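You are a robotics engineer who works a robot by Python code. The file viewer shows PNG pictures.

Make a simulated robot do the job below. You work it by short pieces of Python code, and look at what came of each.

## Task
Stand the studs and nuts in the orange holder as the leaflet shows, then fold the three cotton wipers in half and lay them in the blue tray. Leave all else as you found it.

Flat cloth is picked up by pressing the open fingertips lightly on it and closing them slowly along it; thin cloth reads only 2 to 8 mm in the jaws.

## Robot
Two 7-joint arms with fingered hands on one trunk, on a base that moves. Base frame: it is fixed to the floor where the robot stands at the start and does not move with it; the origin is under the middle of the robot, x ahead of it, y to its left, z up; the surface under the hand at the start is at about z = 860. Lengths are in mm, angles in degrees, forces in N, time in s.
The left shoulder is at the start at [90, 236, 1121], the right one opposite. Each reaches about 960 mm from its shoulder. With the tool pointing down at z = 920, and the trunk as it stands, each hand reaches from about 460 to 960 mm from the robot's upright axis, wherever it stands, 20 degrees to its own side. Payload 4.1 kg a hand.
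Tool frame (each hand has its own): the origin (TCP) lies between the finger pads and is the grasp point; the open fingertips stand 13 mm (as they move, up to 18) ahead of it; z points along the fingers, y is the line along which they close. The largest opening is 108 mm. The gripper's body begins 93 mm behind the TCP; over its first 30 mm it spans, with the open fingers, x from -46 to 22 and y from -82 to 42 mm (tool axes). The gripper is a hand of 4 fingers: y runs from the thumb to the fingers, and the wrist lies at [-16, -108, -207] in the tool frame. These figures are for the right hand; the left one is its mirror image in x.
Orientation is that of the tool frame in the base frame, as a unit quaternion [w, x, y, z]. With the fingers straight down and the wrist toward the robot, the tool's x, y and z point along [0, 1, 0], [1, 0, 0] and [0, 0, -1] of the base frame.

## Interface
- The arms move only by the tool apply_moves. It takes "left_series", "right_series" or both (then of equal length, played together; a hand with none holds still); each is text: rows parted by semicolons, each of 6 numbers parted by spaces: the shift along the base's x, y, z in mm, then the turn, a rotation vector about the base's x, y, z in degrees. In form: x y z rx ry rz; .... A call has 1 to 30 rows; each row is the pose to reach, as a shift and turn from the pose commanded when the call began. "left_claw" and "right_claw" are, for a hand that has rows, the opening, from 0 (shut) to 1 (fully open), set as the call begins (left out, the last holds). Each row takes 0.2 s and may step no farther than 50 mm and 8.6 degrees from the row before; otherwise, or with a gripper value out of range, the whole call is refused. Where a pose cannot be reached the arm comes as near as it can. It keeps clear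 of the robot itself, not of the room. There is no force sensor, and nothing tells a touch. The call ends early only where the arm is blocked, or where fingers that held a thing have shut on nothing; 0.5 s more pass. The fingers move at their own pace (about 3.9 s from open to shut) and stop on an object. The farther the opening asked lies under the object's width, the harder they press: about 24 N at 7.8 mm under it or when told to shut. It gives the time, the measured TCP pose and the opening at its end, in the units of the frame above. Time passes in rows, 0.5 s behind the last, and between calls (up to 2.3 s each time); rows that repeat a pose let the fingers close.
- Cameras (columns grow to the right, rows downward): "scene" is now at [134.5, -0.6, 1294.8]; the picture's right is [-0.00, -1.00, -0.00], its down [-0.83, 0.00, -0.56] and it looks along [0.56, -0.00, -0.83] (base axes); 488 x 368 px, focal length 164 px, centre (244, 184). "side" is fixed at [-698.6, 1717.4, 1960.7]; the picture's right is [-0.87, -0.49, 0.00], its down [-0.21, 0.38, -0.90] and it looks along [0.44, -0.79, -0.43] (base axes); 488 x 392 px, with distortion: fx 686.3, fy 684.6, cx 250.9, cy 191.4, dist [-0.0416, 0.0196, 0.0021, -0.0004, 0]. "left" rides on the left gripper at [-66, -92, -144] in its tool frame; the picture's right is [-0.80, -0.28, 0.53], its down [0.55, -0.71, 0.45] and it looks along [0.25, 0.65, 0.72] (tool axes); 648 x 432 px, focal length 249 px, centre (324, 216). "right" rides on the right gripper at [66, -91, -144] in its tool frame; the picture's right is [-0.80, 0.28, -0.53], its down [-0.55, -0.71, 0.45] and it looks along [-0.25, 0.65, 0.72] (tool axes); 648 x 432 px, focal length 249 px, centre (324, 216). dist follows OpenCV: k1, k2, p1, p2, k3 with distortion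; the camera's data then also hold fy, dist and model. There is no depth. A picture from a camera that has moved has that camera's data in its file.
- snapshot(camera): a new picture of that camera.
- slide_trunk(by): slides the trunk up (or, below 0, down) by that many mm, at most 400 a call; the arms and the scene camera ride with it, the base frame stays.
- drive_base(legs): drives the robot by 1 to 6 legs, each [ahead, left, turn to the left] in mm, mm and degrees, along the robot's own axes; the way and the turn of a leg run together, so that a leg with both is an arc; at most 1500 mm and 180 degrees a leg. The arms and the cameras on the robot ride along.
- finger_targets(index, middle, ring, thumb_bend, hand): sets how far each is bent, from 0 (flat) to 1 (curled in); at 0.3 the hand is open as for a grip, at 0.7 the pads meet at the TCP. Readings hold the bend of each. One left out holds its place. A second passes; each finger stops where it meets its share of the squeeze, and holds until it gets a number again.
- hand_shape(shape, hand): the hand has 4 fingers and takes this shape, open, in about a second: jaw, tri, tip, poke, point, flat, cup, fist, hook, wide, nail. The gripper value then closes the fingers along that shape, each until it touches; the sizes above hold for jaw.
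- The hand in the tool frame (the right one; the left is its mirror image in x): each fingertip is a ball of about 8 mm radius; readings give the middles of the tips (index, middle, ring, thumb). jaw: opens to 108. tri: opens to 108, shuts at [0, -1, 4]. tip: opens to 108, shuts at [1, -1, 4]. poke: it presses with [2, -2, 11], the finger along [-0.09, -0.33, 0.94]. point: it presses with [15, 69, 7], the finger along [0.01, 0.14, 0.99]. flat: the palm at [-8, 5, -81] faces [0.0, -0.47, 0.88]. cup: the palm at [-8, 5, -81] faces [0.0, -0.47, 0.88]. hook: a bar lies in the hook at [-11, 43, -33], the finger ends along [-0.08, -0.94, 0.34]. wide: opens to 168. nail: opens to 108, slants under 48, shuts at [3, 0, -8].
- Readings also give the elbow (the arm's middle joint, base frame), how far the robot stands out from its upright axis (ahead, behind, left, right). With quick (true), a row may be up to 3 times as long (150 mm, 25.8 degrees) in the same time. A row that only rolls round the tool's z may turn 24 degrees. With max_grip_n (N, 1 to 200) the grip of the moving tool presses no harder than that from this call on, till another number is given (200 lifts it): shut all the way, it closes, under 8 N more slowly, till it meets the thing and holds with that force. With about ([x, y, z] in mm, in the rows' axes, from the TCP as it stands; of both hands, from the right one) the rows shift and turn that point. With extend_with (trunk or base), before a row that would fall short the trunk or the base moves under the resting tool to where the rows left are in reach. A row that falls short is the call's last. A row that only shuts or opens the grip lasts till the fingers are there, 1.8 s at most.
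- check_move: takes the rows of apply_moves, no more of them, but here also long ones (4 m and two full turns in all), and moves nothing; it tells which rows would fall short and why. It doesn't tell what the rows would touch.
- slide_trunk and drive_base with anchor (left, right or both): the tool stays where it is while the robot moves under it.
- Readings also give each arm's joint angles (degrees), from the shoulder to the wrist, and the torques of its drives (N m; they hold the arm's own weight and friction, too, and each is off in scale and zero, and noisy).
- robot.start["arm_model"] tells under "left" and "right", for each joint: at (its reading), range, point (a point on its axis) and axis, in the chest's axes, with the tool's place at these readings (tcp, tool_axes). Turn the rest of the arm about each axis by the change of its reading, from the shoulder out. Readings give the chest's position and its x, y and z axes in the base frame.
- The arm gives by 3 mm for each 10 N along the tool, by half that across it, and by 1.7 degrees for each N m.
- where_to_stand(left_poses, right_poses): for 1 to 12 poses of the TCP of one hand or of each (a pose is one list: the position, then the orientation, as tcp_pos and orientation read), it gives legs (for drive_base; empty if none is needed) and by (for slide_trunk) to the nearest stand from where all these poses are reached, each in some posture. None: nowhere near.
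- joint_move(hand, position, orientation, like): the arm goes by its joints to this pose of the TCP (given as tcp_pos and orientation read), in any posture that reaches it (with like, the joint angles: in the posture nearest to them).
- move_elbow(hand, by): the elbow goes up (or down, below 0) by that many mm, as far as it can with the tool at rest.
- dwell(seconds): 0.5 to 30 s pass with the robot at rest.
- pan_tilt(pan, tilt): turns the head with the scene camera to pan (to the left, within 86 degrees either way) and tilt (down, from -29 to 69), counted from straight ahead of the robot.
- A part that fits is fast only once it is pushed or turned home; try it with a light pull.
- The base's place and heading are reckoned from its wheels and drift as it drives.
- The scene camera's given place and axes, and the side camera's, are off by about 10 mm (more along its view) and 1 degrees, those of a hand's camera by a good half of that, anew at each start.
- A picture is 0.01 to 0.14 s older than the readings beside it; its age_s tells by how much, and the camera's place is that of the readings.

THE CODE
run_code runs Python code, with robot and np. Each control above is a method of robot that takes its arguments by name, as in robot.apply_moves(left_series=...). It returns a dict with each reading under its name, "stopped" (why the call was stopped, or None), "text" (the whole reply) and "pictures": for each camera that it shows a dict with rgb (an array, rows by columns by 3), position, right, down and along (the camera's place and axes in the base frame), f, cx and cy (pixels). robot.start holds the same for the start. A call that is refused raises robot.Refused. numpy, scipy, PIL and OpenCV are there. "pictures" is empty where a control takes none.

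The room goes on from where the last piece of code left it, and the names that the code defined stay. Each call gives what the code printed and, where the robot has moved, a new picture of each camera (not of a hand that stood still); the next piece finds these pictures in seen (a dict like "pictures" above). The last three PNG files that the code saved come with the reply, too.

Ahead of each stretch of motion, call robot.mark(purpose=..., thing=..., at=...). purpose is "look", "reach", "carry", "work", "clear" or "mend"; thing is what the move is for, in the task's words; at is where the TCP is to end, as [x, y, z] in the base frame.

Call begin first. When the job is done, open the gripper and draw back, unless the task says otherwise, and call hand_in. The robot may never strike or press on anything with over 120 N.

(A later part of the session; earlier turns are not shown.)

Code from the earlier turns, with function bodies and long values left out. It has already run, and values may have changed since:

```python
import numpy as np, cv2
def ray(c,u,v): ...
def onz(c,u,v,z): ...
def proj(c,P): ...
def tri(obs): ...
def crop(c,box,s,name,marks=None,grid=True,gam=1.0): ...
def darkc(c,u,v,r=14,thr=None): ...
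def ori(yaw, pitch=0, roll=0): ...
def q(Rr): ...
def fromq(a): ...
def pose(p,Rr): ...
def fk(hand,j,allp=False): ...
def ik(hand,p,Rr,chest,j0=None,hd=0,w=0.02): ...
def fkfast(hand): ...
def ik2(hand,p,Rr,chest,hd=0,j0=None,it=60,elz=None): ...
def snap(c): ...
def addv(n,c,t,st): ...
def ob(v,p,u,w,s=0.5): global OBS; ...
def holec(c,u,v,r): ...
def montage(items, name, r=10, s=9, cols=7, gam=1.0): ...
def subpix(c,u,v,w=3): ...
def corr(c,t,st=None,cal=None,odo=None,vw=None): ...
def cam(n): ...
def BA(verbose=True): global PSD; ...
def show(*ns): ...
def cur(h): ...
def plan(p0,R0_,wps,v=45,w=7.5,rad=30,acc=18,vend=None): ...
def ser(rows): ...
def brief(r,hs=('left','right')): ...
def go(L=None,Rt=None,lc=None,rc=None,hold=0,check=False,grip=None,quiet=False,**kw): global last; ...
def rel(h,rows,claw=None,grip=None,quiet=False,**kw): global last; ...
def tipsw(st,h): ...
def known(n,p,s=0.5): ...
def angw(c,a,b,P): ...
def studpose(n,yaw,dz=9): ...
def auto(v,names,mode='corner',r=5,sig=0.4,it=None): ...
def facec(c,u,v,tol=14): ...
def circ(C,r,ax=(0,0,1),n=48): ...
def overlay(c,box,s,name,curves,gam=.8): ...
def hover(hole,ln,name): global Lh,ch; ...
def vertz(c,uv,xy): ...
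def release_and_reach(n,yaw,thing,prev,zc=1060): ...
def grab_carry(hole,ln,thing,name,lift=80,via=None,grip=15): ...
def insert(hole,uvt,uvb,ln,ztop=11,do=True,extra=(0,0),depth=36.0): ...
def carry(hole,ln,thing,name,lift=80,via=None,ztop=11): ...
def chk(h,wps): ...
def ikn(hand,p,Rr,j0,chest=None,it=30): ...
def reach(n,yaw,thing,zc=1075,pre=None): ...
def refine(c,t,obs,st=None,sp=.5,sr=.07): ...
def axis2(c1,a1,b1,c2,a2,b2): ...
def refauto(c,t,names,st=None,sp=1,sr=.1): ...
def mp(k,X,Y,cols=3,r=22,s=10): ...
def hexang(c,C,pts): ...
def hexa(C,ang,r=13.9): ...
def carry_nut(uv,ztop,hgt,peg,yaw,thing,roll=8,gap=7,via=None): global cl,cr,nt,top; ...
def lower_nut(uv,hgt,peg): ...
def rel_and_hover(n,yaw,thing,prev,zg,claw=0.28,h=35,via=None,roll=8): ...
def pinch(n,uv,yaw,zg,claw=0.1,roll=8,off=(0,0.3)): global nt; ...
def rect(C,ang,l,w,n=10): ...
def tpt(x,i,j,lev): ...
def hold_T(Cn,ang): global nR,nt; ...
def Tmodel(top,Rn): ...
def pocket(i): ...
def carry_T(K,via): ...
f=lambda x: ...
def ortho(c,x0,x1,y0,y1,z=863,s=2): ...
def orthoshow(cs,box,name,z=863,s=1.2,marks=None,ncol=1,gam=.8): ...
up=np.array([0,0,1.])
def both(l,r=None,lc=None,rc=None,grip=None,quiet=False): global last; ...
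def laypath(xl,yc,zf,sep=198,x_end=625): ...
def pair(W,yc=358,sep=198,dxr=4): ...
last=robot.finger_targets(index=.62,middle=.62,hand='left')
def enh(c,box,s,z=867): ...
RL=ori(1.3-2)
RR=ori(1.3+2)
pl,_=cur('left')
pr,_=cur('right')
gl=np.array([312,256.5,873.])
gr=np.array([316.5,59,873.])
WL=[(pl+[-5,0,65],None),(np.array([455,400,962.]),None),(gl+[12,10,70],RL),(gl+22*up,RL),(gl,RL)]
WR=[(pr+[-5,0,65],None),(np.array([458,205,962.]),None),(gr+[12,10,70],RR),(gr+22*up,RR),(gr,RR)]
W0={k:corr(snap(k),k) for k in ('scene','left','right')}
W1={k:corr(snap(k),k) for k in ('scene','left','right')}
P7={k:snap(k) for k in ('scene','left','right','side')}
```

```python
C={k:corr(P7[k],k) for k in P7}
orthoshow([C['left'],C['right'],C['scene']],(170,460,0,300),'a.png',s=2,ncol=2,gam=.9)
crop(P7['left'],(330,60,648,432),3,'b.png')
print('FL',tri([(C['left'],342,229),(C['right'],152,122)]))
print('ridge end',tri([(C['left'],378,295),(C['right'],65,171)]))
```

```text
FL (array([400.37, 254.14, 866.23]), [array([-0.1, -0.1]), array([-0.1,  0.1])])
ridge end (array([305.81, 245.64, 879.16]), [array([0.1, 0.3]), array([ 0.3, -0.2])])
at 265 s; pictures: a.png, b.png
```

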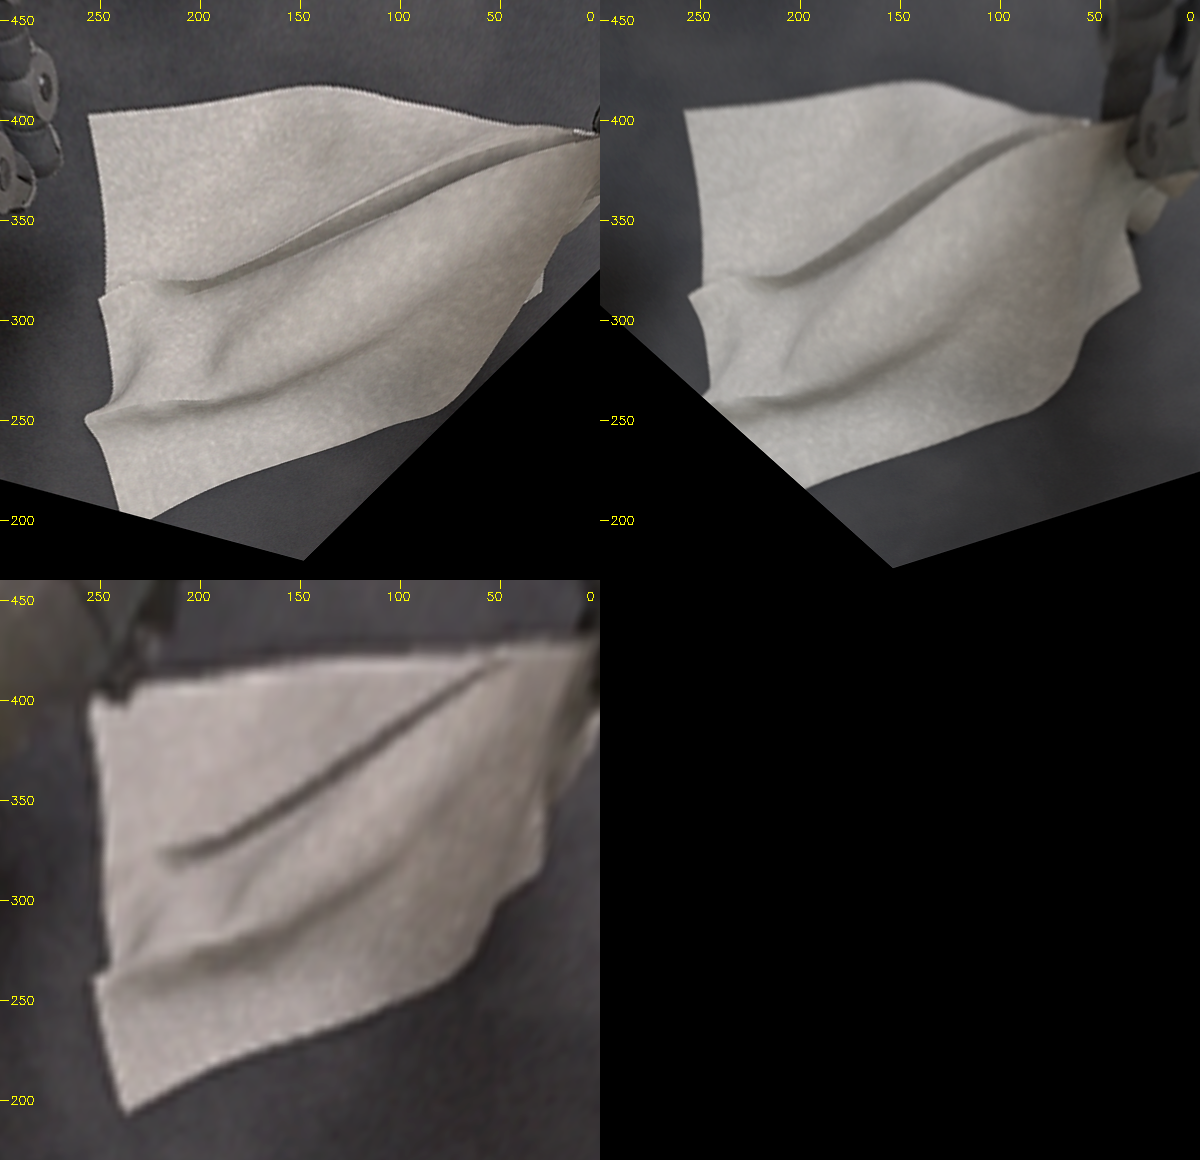

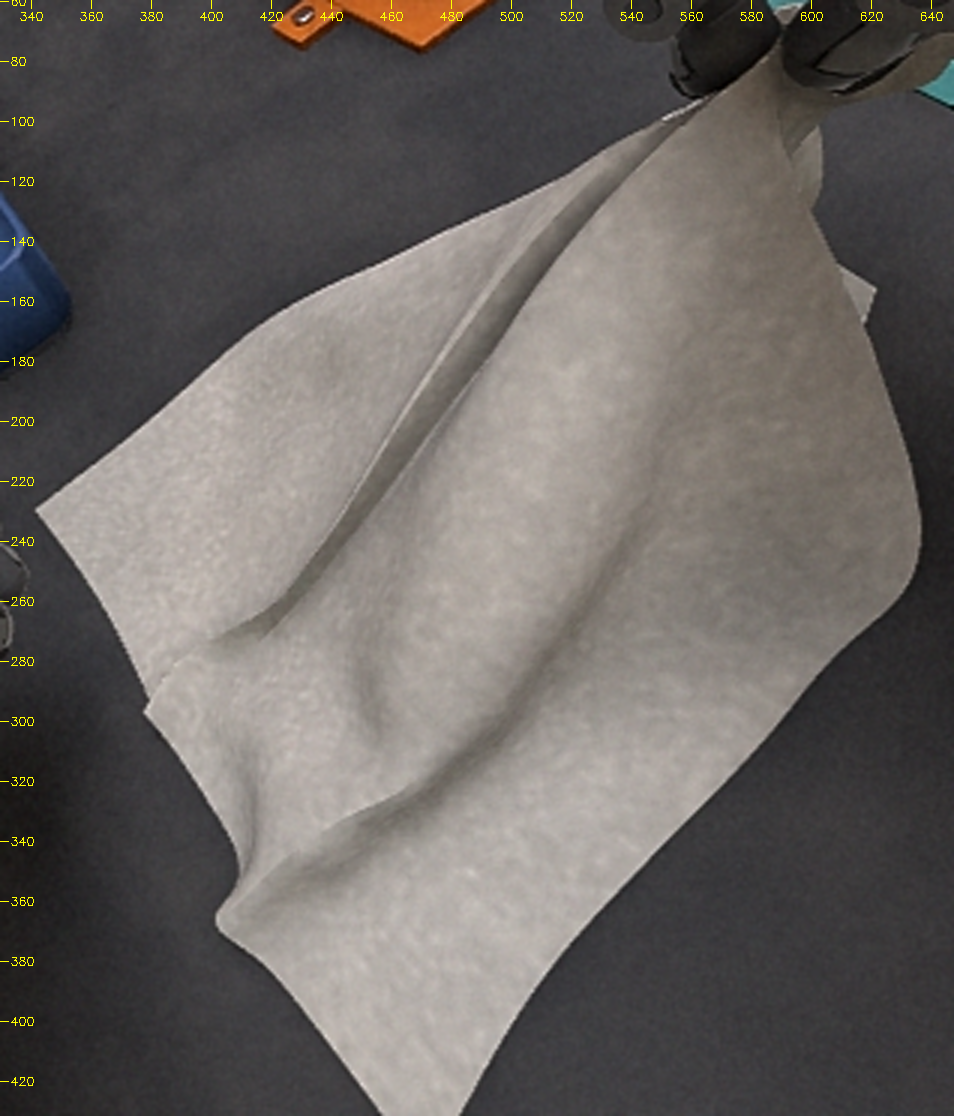

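```python
crop(P7['right'],(220,200,380,350),6,'a.png',gam=.8)
crop(P7['left'],(530,40,648,200),6,'b.png',gam=.8)
crop(P7['scene'],(250,155,350,230),10,'c.png',gam=.9)
print('corner',tri([(C['left'],621,156),(C['right'],294,307)]))
print('NL',onz(C['scene'],268.5,222.5,864))
```

```text
corner (array([315.68,  29.07, 862.42]), [array([-0.8, -0.8]), array([-0.5,  0.7])])
NL [195.93 237.79 864.  ]
at 265 s; pictures: a.png, b.png, c.png
```

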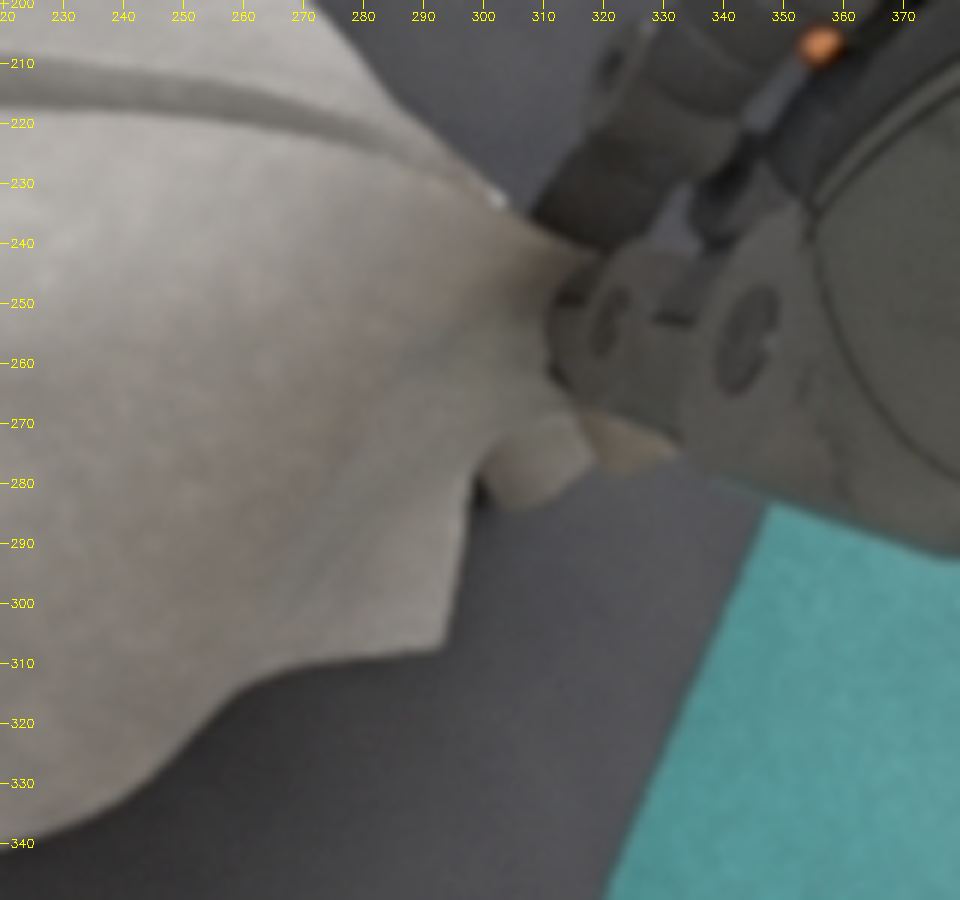

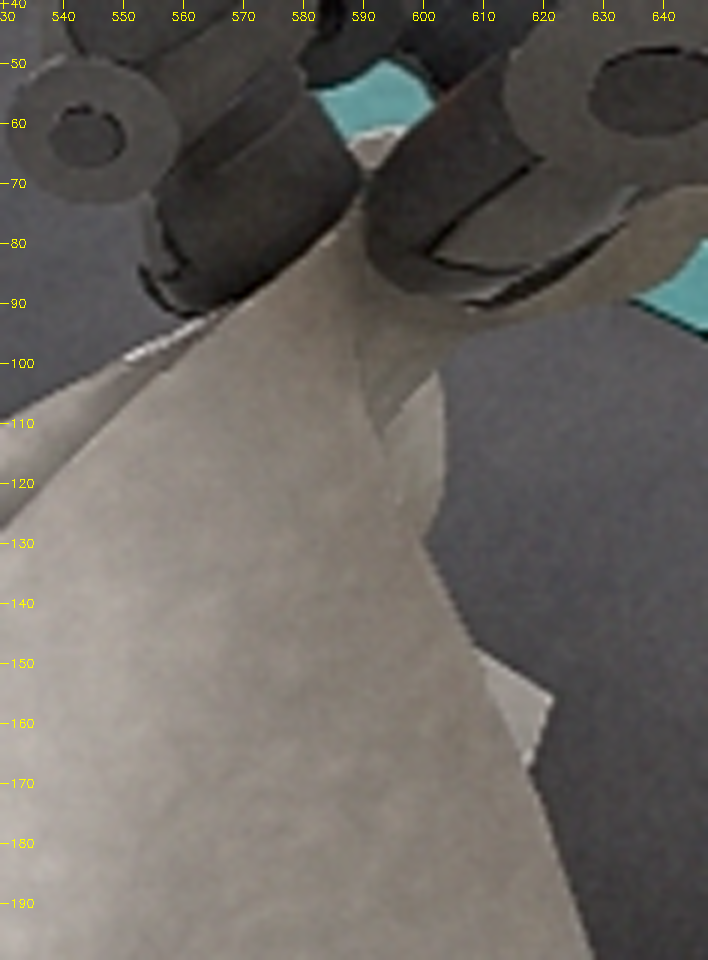

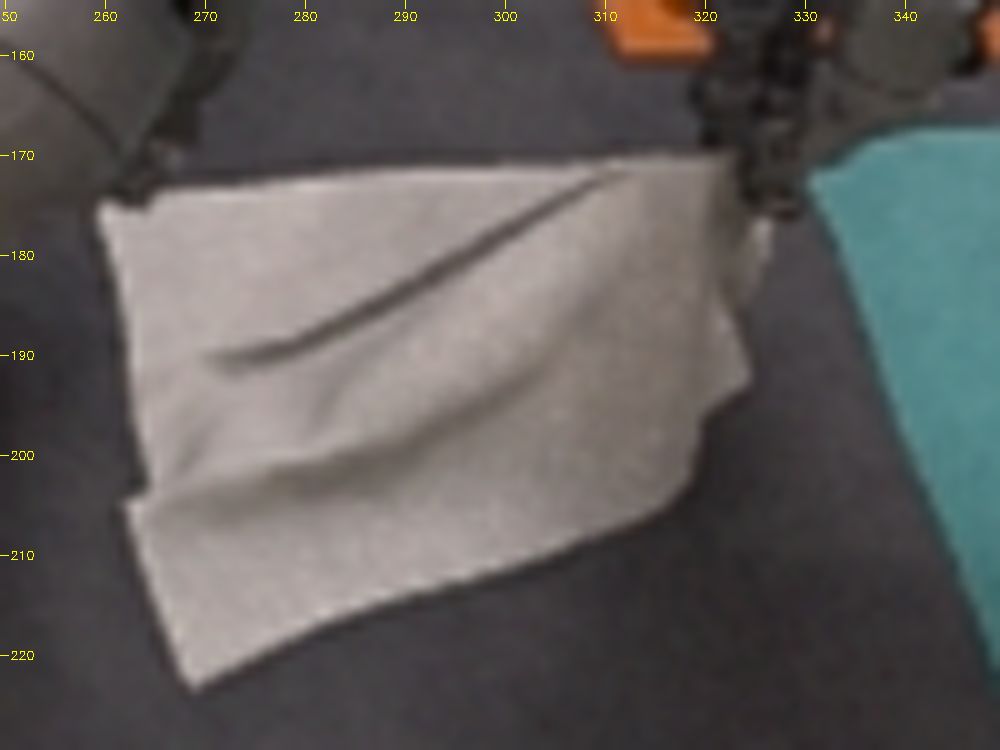

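```python
g2=np.array([304,210,873.]);RL=ori(-3)
robot.mark(purpose="mend",thing="white wiper",at=g2.tolist())
pl,_=cur('left')
go(L=[(g2+[2,22,62],RL),(g2+[0,0,30],RL),(g2,RL)],lc=.45,v=22,acc=8,vend=2.5,rad=20)
print(tipsw(last,'left').round(1))
```

```text
t 267.5 stopped None
left [304.7, 210.0, 874.0] rot [ 0.  -0.2 -2.9] w 49.1 tips [[-9.0, 31.6, 4.1], [10.1, 32.0, 4.4], [27.5, -7.3, -60.2], [2.9, -32.6, 3.1]] elbow [267.0, 546.0, 1202.0] j [100.3, 25.8, -98.7, 125.7, 52.5, -82.9, 126.1]
[[335.8 199.4 870. ]
 [337.2 218.5 869.7]
 [298.6 237.8 934.2]
 [272.3 214.6 870.8]]
at 268 s; pictures: scene, left, side
```

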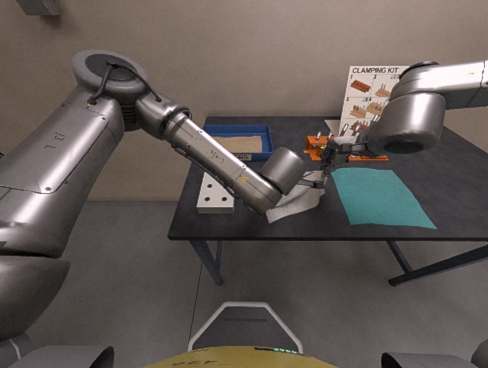

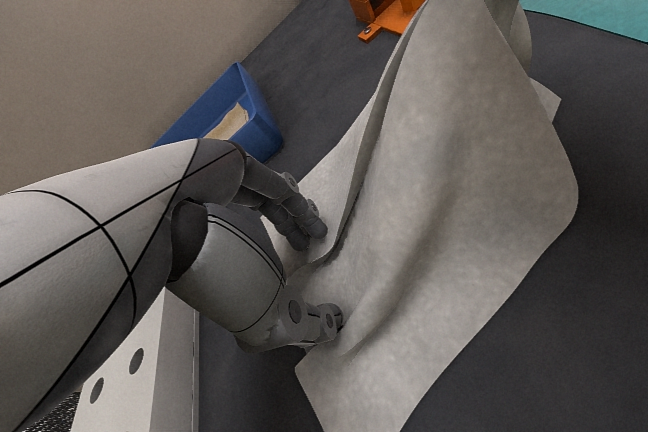

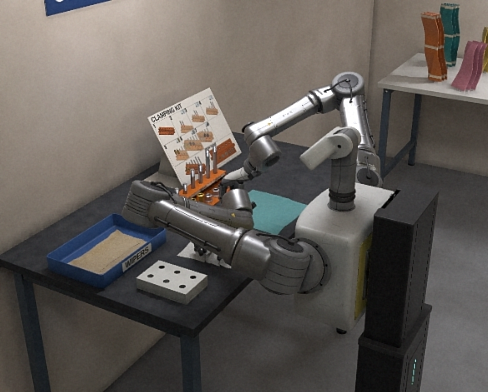

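```python
rel('left',[[0,0,0]]*10,claw=0)
print(tipsw(last,'left').round(1))
pp=snap('left');crop(pp,(240,160,440,400),4,'a.png',gam=.8)
pp=snap('right');crop(pp,(0,60,340,360),3,'b.png',gam=.8)
```

```text
t 272.7 stopped None
left [304.9, 209.5, 874.0] rot [-0.1 -0.1 -2.9] w 1.5 tips [[-8.9, 15.4, 3.9], [9.6, 9.7, 2.8], [26.9, -4.9, -71.8], [-2.4, 1.6, 2.0]] elbow [267.0, 546.0, 1202.0] j [100.3, 25.9, -98.7, 125.7, 52.4, -82.8, 126.2]
[[319.8 199.8 870.1]
 [315.1 218.6 871.2]
 [301.3 236.7 945.8]
 [306.4 207.  872. ]]
at 273 s; pictures: scene, left, side, a.png, b.png
```

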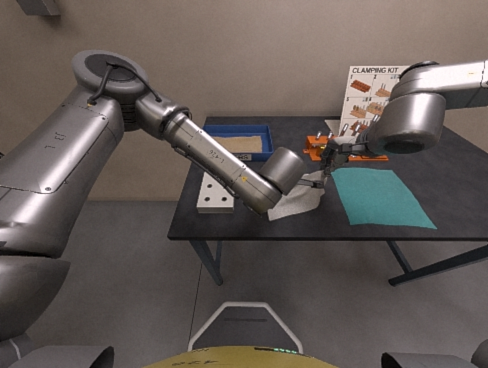

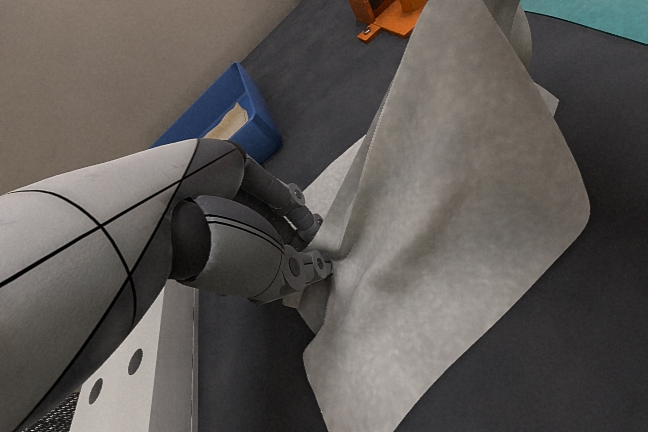

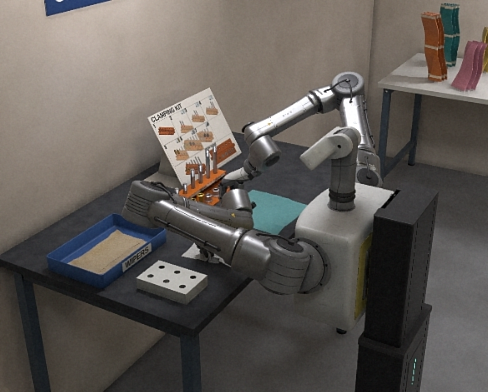

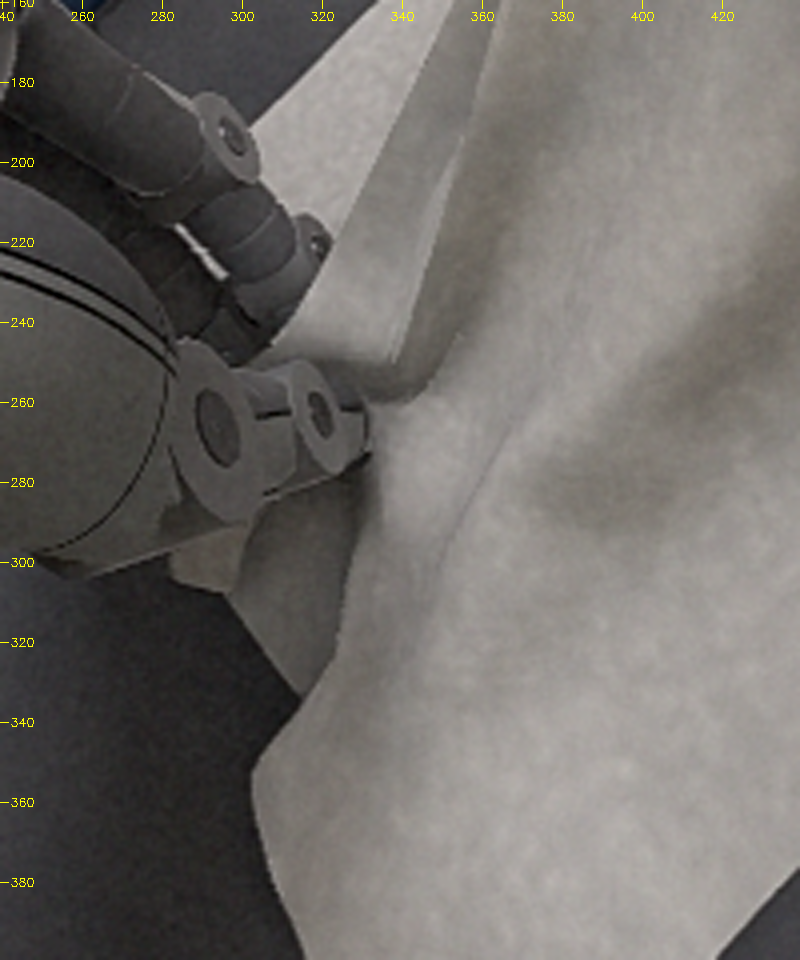

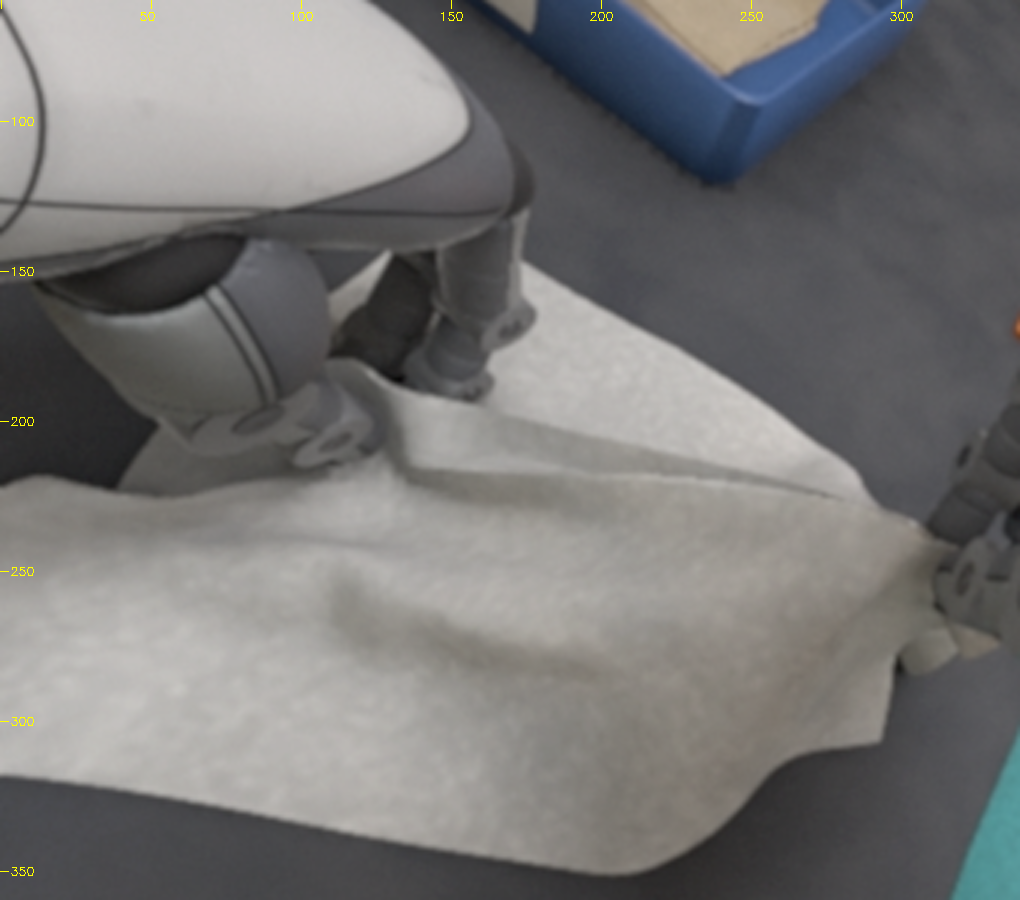

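```python
robot.mark(purpose="work",thing="white wiper",at=[322,58,1065])
pl,_=cur('left');pr,_=cur('right')
zl=np.array([4,12,26,44,64,86,108,130,150,168,182,191.]);yl=np.array([1,5,12,19,25,28,29,29,29,29,29,29.])
zr=np.array([0,0,0,0,2,8,22,42,62,80,94,103.])
f=np.clip(np.linspace(0,1.6,12),0,1)
both([[14*a,y,z,0,0,-3.5*a] for a,y,z in zip(f,yl,zl)],[[5*a,0,z,0,0,3*a] for a,z in zip(f,zr)])
P8={k:snap(k) for k in ('scene','left','right','side')}
crop(P8['scene'],(240,120,360,190),8,'a.png',gam=.9);crop(P8['left'],(290,40,648,340),3,'b.png',gam=.8);crop(P8['right'],(0,40,340,340),3,'c.png',gam=.8)
```

```text
t 276.3 stopped None
left [318.6, 238.6, 1063.2] rot [-0.2  0.  -6.6] w 1.5 tips [[-8.9, 15.4, 3.9], [9.6, 9.7, 2.8], [26.9, -4.9, -71.8], [-2.4, 1.6, 2.0]] elbow [216.0, 608.0, 1326.0] j [115.1, 40.5, -84.4, 126.7, 76.1, -80.4, 107.8]
right [322.2, 59.2, 1064.6] rot [0.1 0.2 6.2] w 3.2 tips [[8.8, 15.7, 4.6], [-9.5, 5.8, 1.1], [-27.2, -4.1, -70.4], [3.1, 3.2, 0.9]] elbow [16.0, -229.0, 1330.0] j [127.5, 87.0, -111.8, 119.6, -89.6, 57.1, -128.1]
at 277 s; pictures: scene, right, left, side, a.png, b.png, c.png
```

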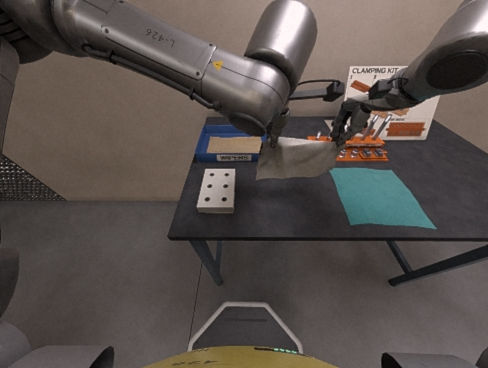

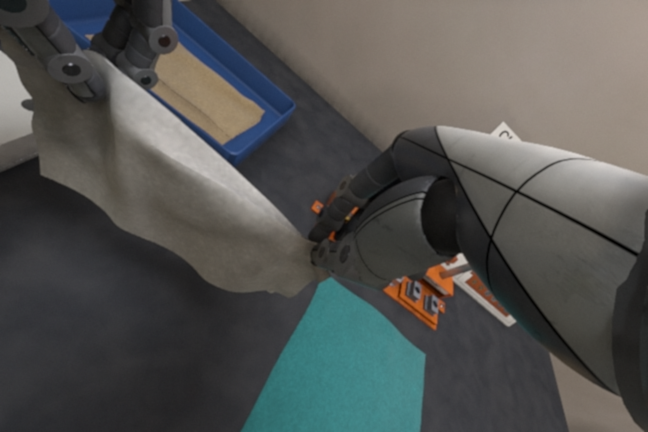

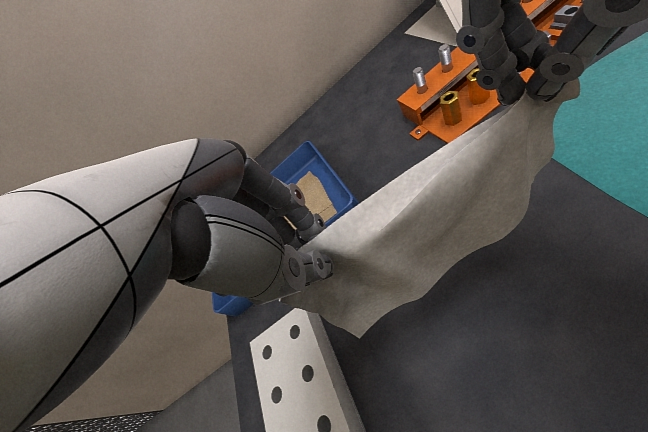

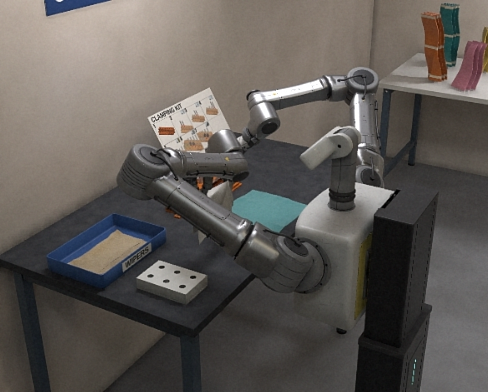

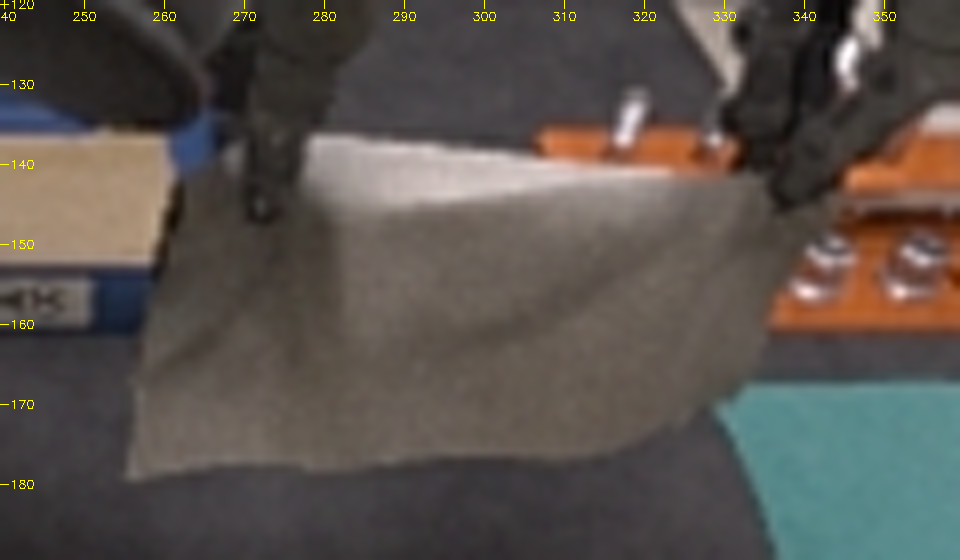

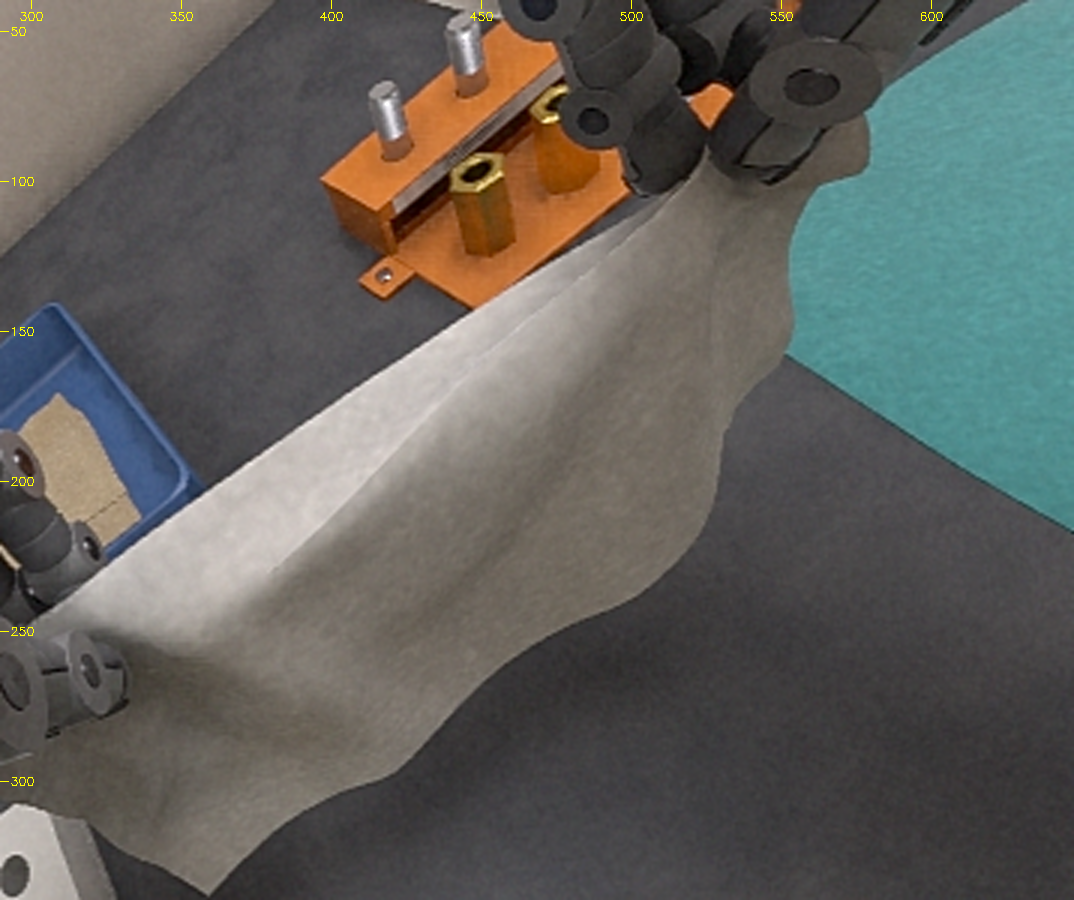

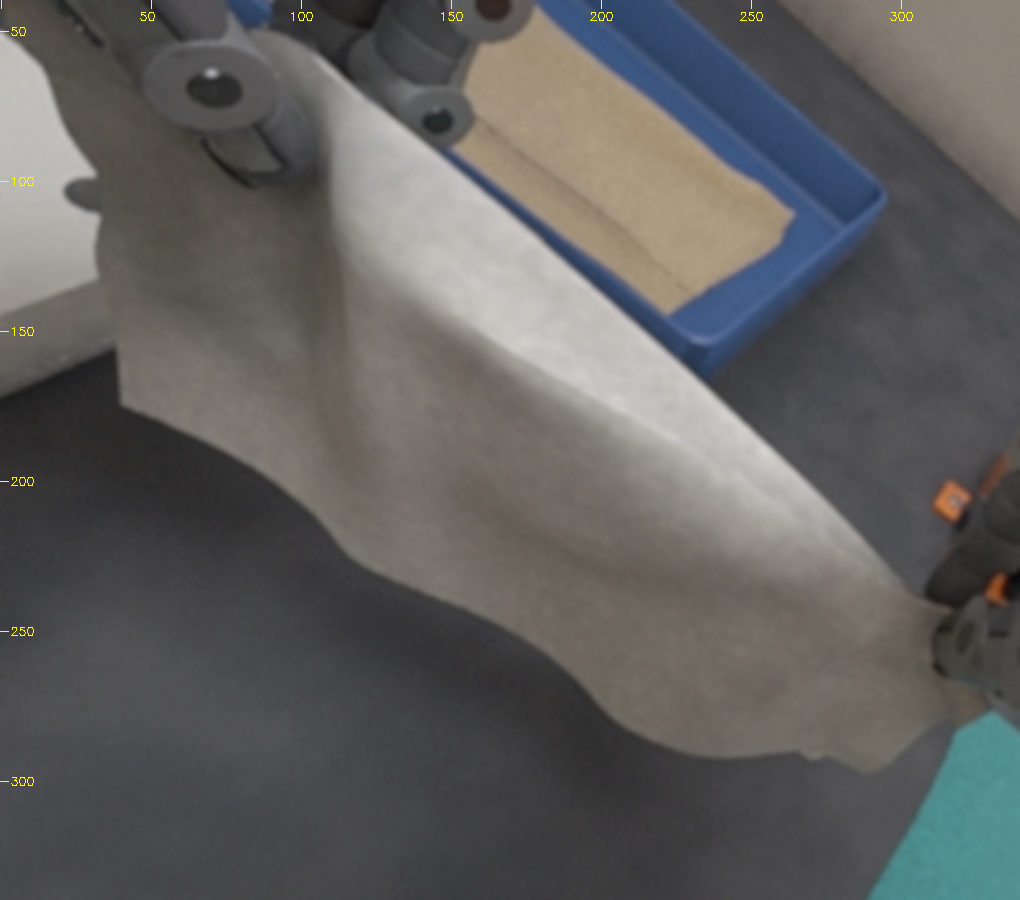

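```python
C={k:corr(P8[k],k) for k in P8}
print('NL',tri([(C['left'],359,338),(C['right'],40,174),(C['scene'],255.5,179)]))
print('kink',tri([(C['left'],421,298),(C['right'],116,224)]))
print('bulge',tri([(C['left'],516,228),(C['right'],222,288)]))
print('r1',tri([(C['left'],553,155),(C['right'],288,297)]))
crop(P8['side'],(175,165,260,260),10,'a.png',gam=.7)
crop(P8['left'],(480,50,600,250),5,'b.png',gam=.7)
crop(P8['right'],(220,210,350,310),7,'c.png',gam=.7)
```

```text
NL (array([300.95, 276.78, 945.42]), [array([-0.8, -0.3]), array([-0.3, -0.2]), array([0.2, 0.2])])
kink (array([294.35, 200.23, 964.81]), [array([-0.7, -1.1]), array([-1.1,  0.9])])
bulge (array([301.21,  99.86, 956.29]), [array([-1.3, -1.4]), array([-1.2,  1.3])])
r1 (array([321.59,  45.93, 981.82]), [array([0.4, 0.3]), array([ 0.2, -0.4])])
at 277 s; pictures: a.png, b.png, c.png
```

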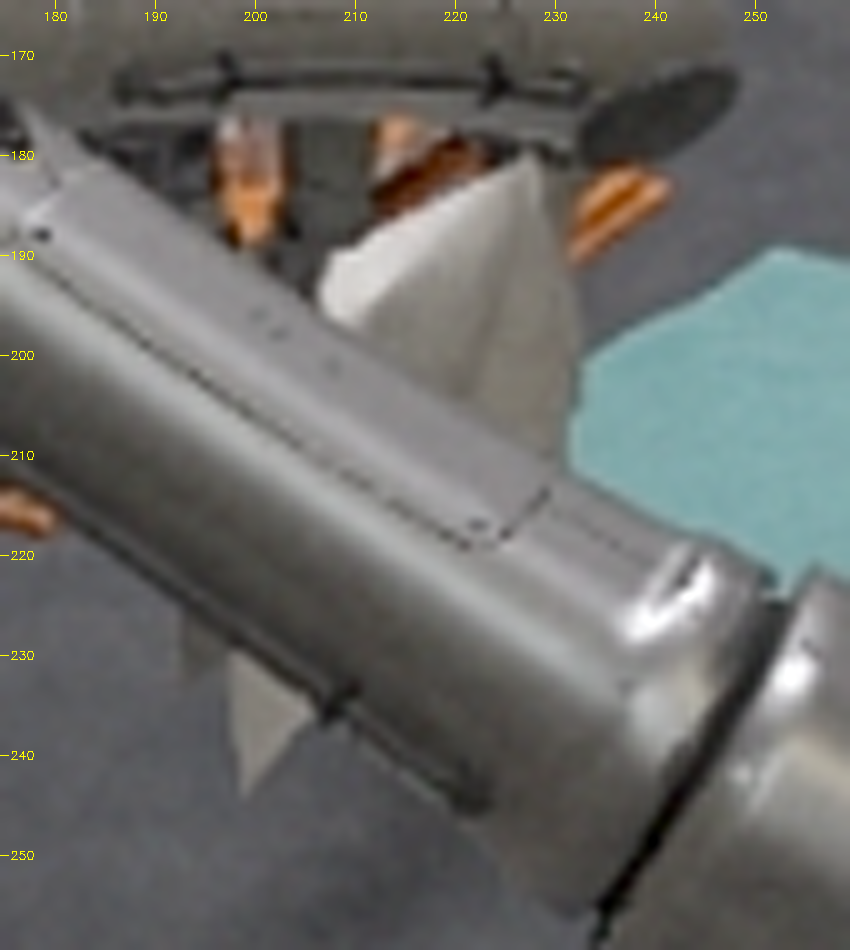

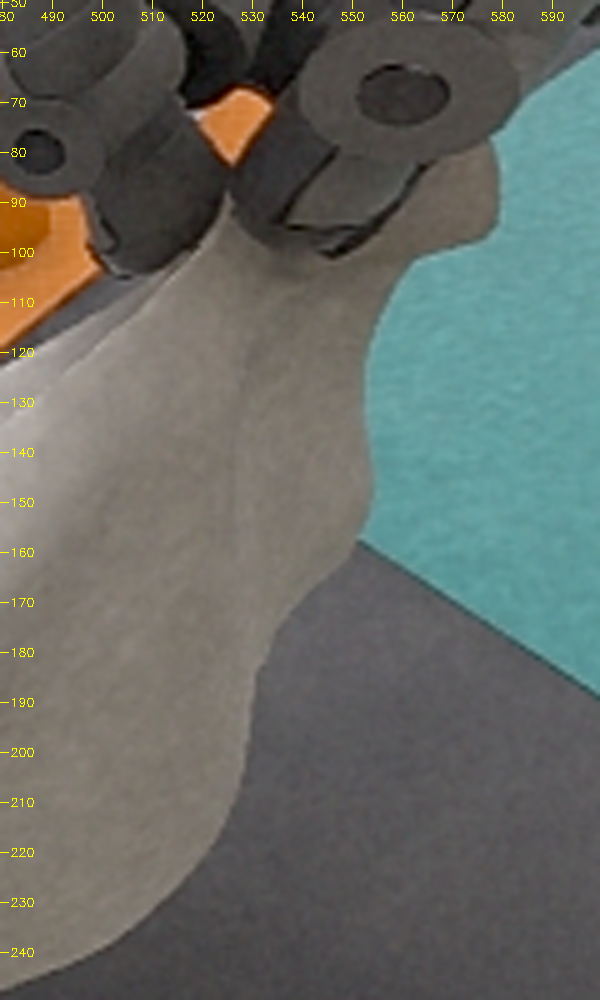

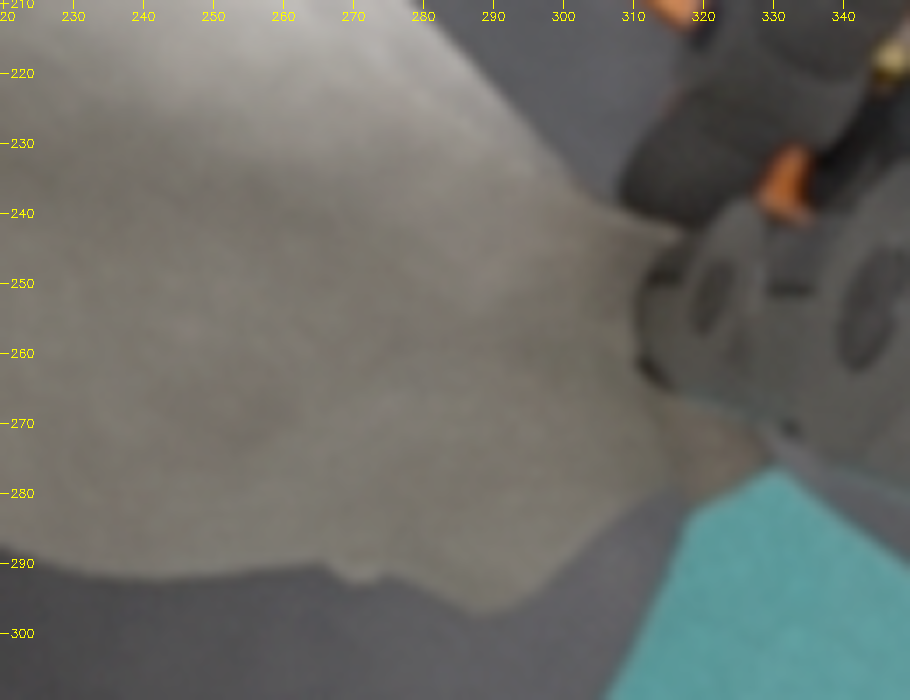

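```python
robot.mark(purpose="carry",thing="white wiper",at=[632,266,891])
go(**pair([(455,1068),(496,1060),(503,1002),(530,977),(562,953)],yc=354.5,sep=177,dxr=2),v=28,acc=9,rad=22)
P9={k:snap(k) for k in ('scene','left','right','side')}
C={k:corr(P9[k],k) for k in P9}
orthoshow([C['left'],C['right']],(470,700,190,530),'a.png',z=870,s=2.4,gam=.7)
```

```text
t 281.2 stopped None
left [562.2, 443.4, 953.4] rot [-0.2  0.  -6.5] w 1.5 tips [[-8.9, 15.4, 3.9], [9.6, 9.7, 2.8], [26.9, -4.9, -71.8], [-2.4, 1.6, 2.0]] elbow [219.0, 721.0, 1210.0] j [94.0, 52.7, -92.3, 98.0, 65.1, -56.5, 70.6]
right [564.3, 266.1, 953.2] rot [-0.1  0.2  6.2] w 3.2 tips [[8.8, 15.7, 4.6], [-9.5, 5.8, 1.1], [-27.2, -4.1, -70.4], [3.4, 1.9, 0.9]] elbow [241.0, 5.0, 1268.0] j [108.0, 37.9, -107.7, 68.4, -86.8, 46.8, -129.0]
at 282 s; pictures: scene, right, left, side, a.png
```

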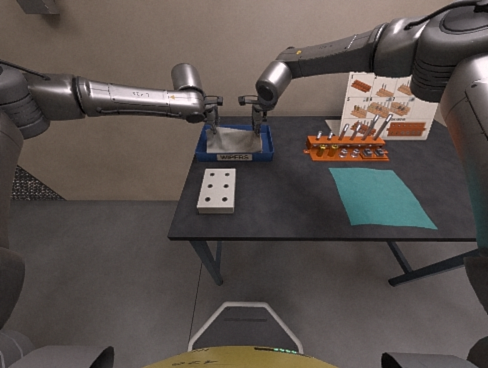

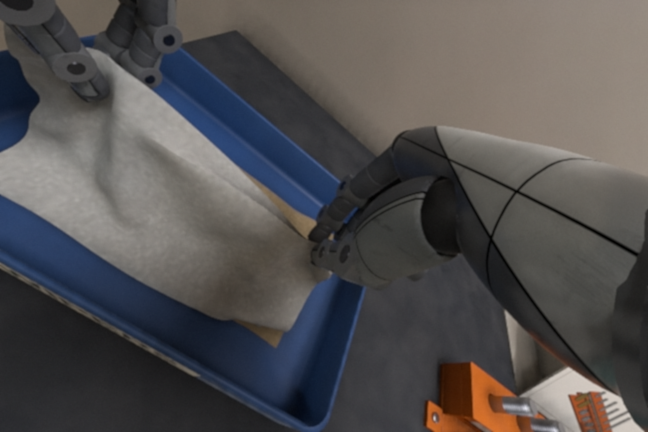

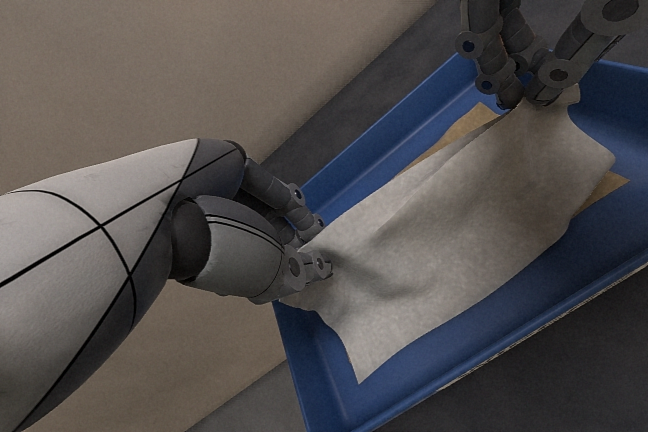

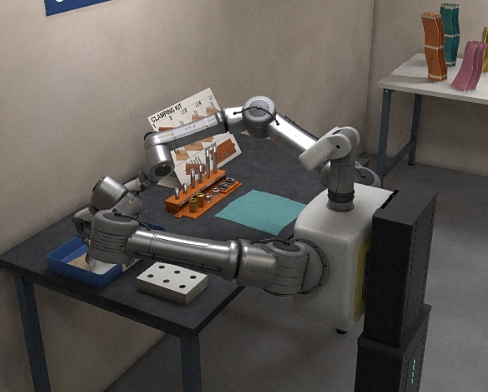

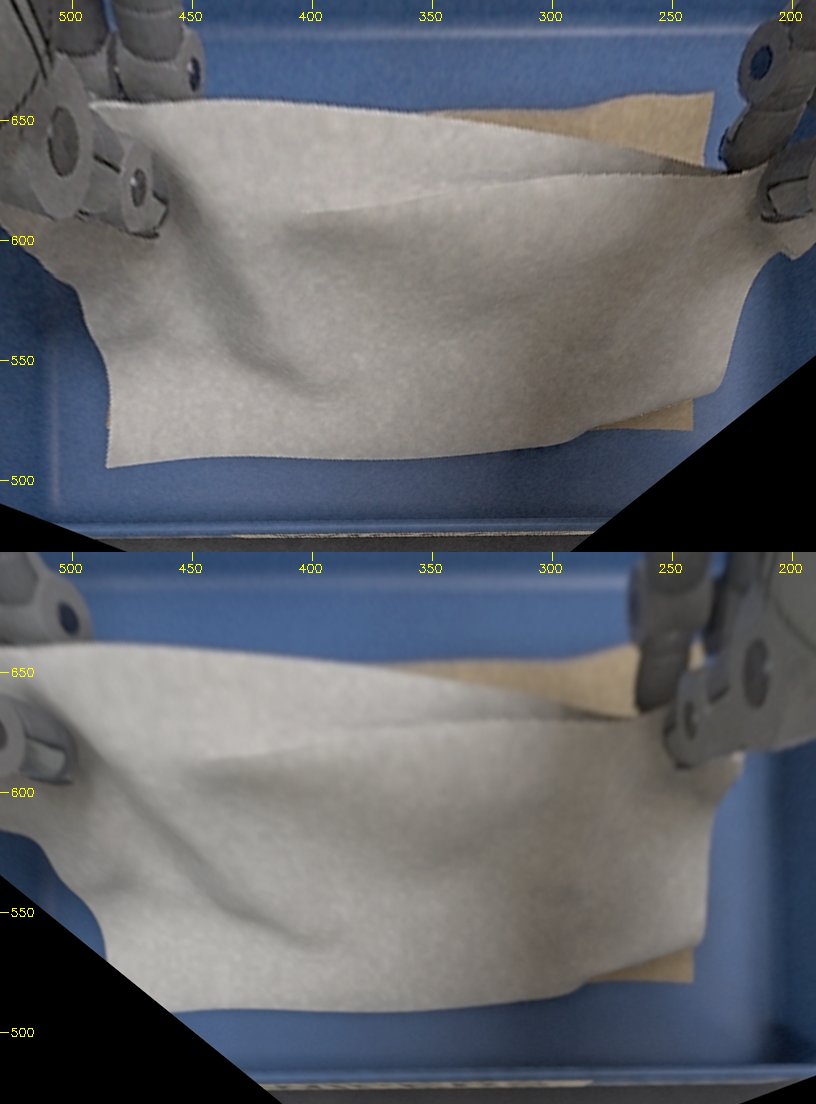

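```python
crop(P9['left'],(520,70,648,260),5,'a.png',gam=.7)
crop(P9['right'],(170,230,350,360),6,'b.png',gam=.7)
crop(P9['side'],(60,215,160,290),10,'c.png',gam=.7)
```

```text
at 282 s; pictures: a.png, b.png, c.png
```

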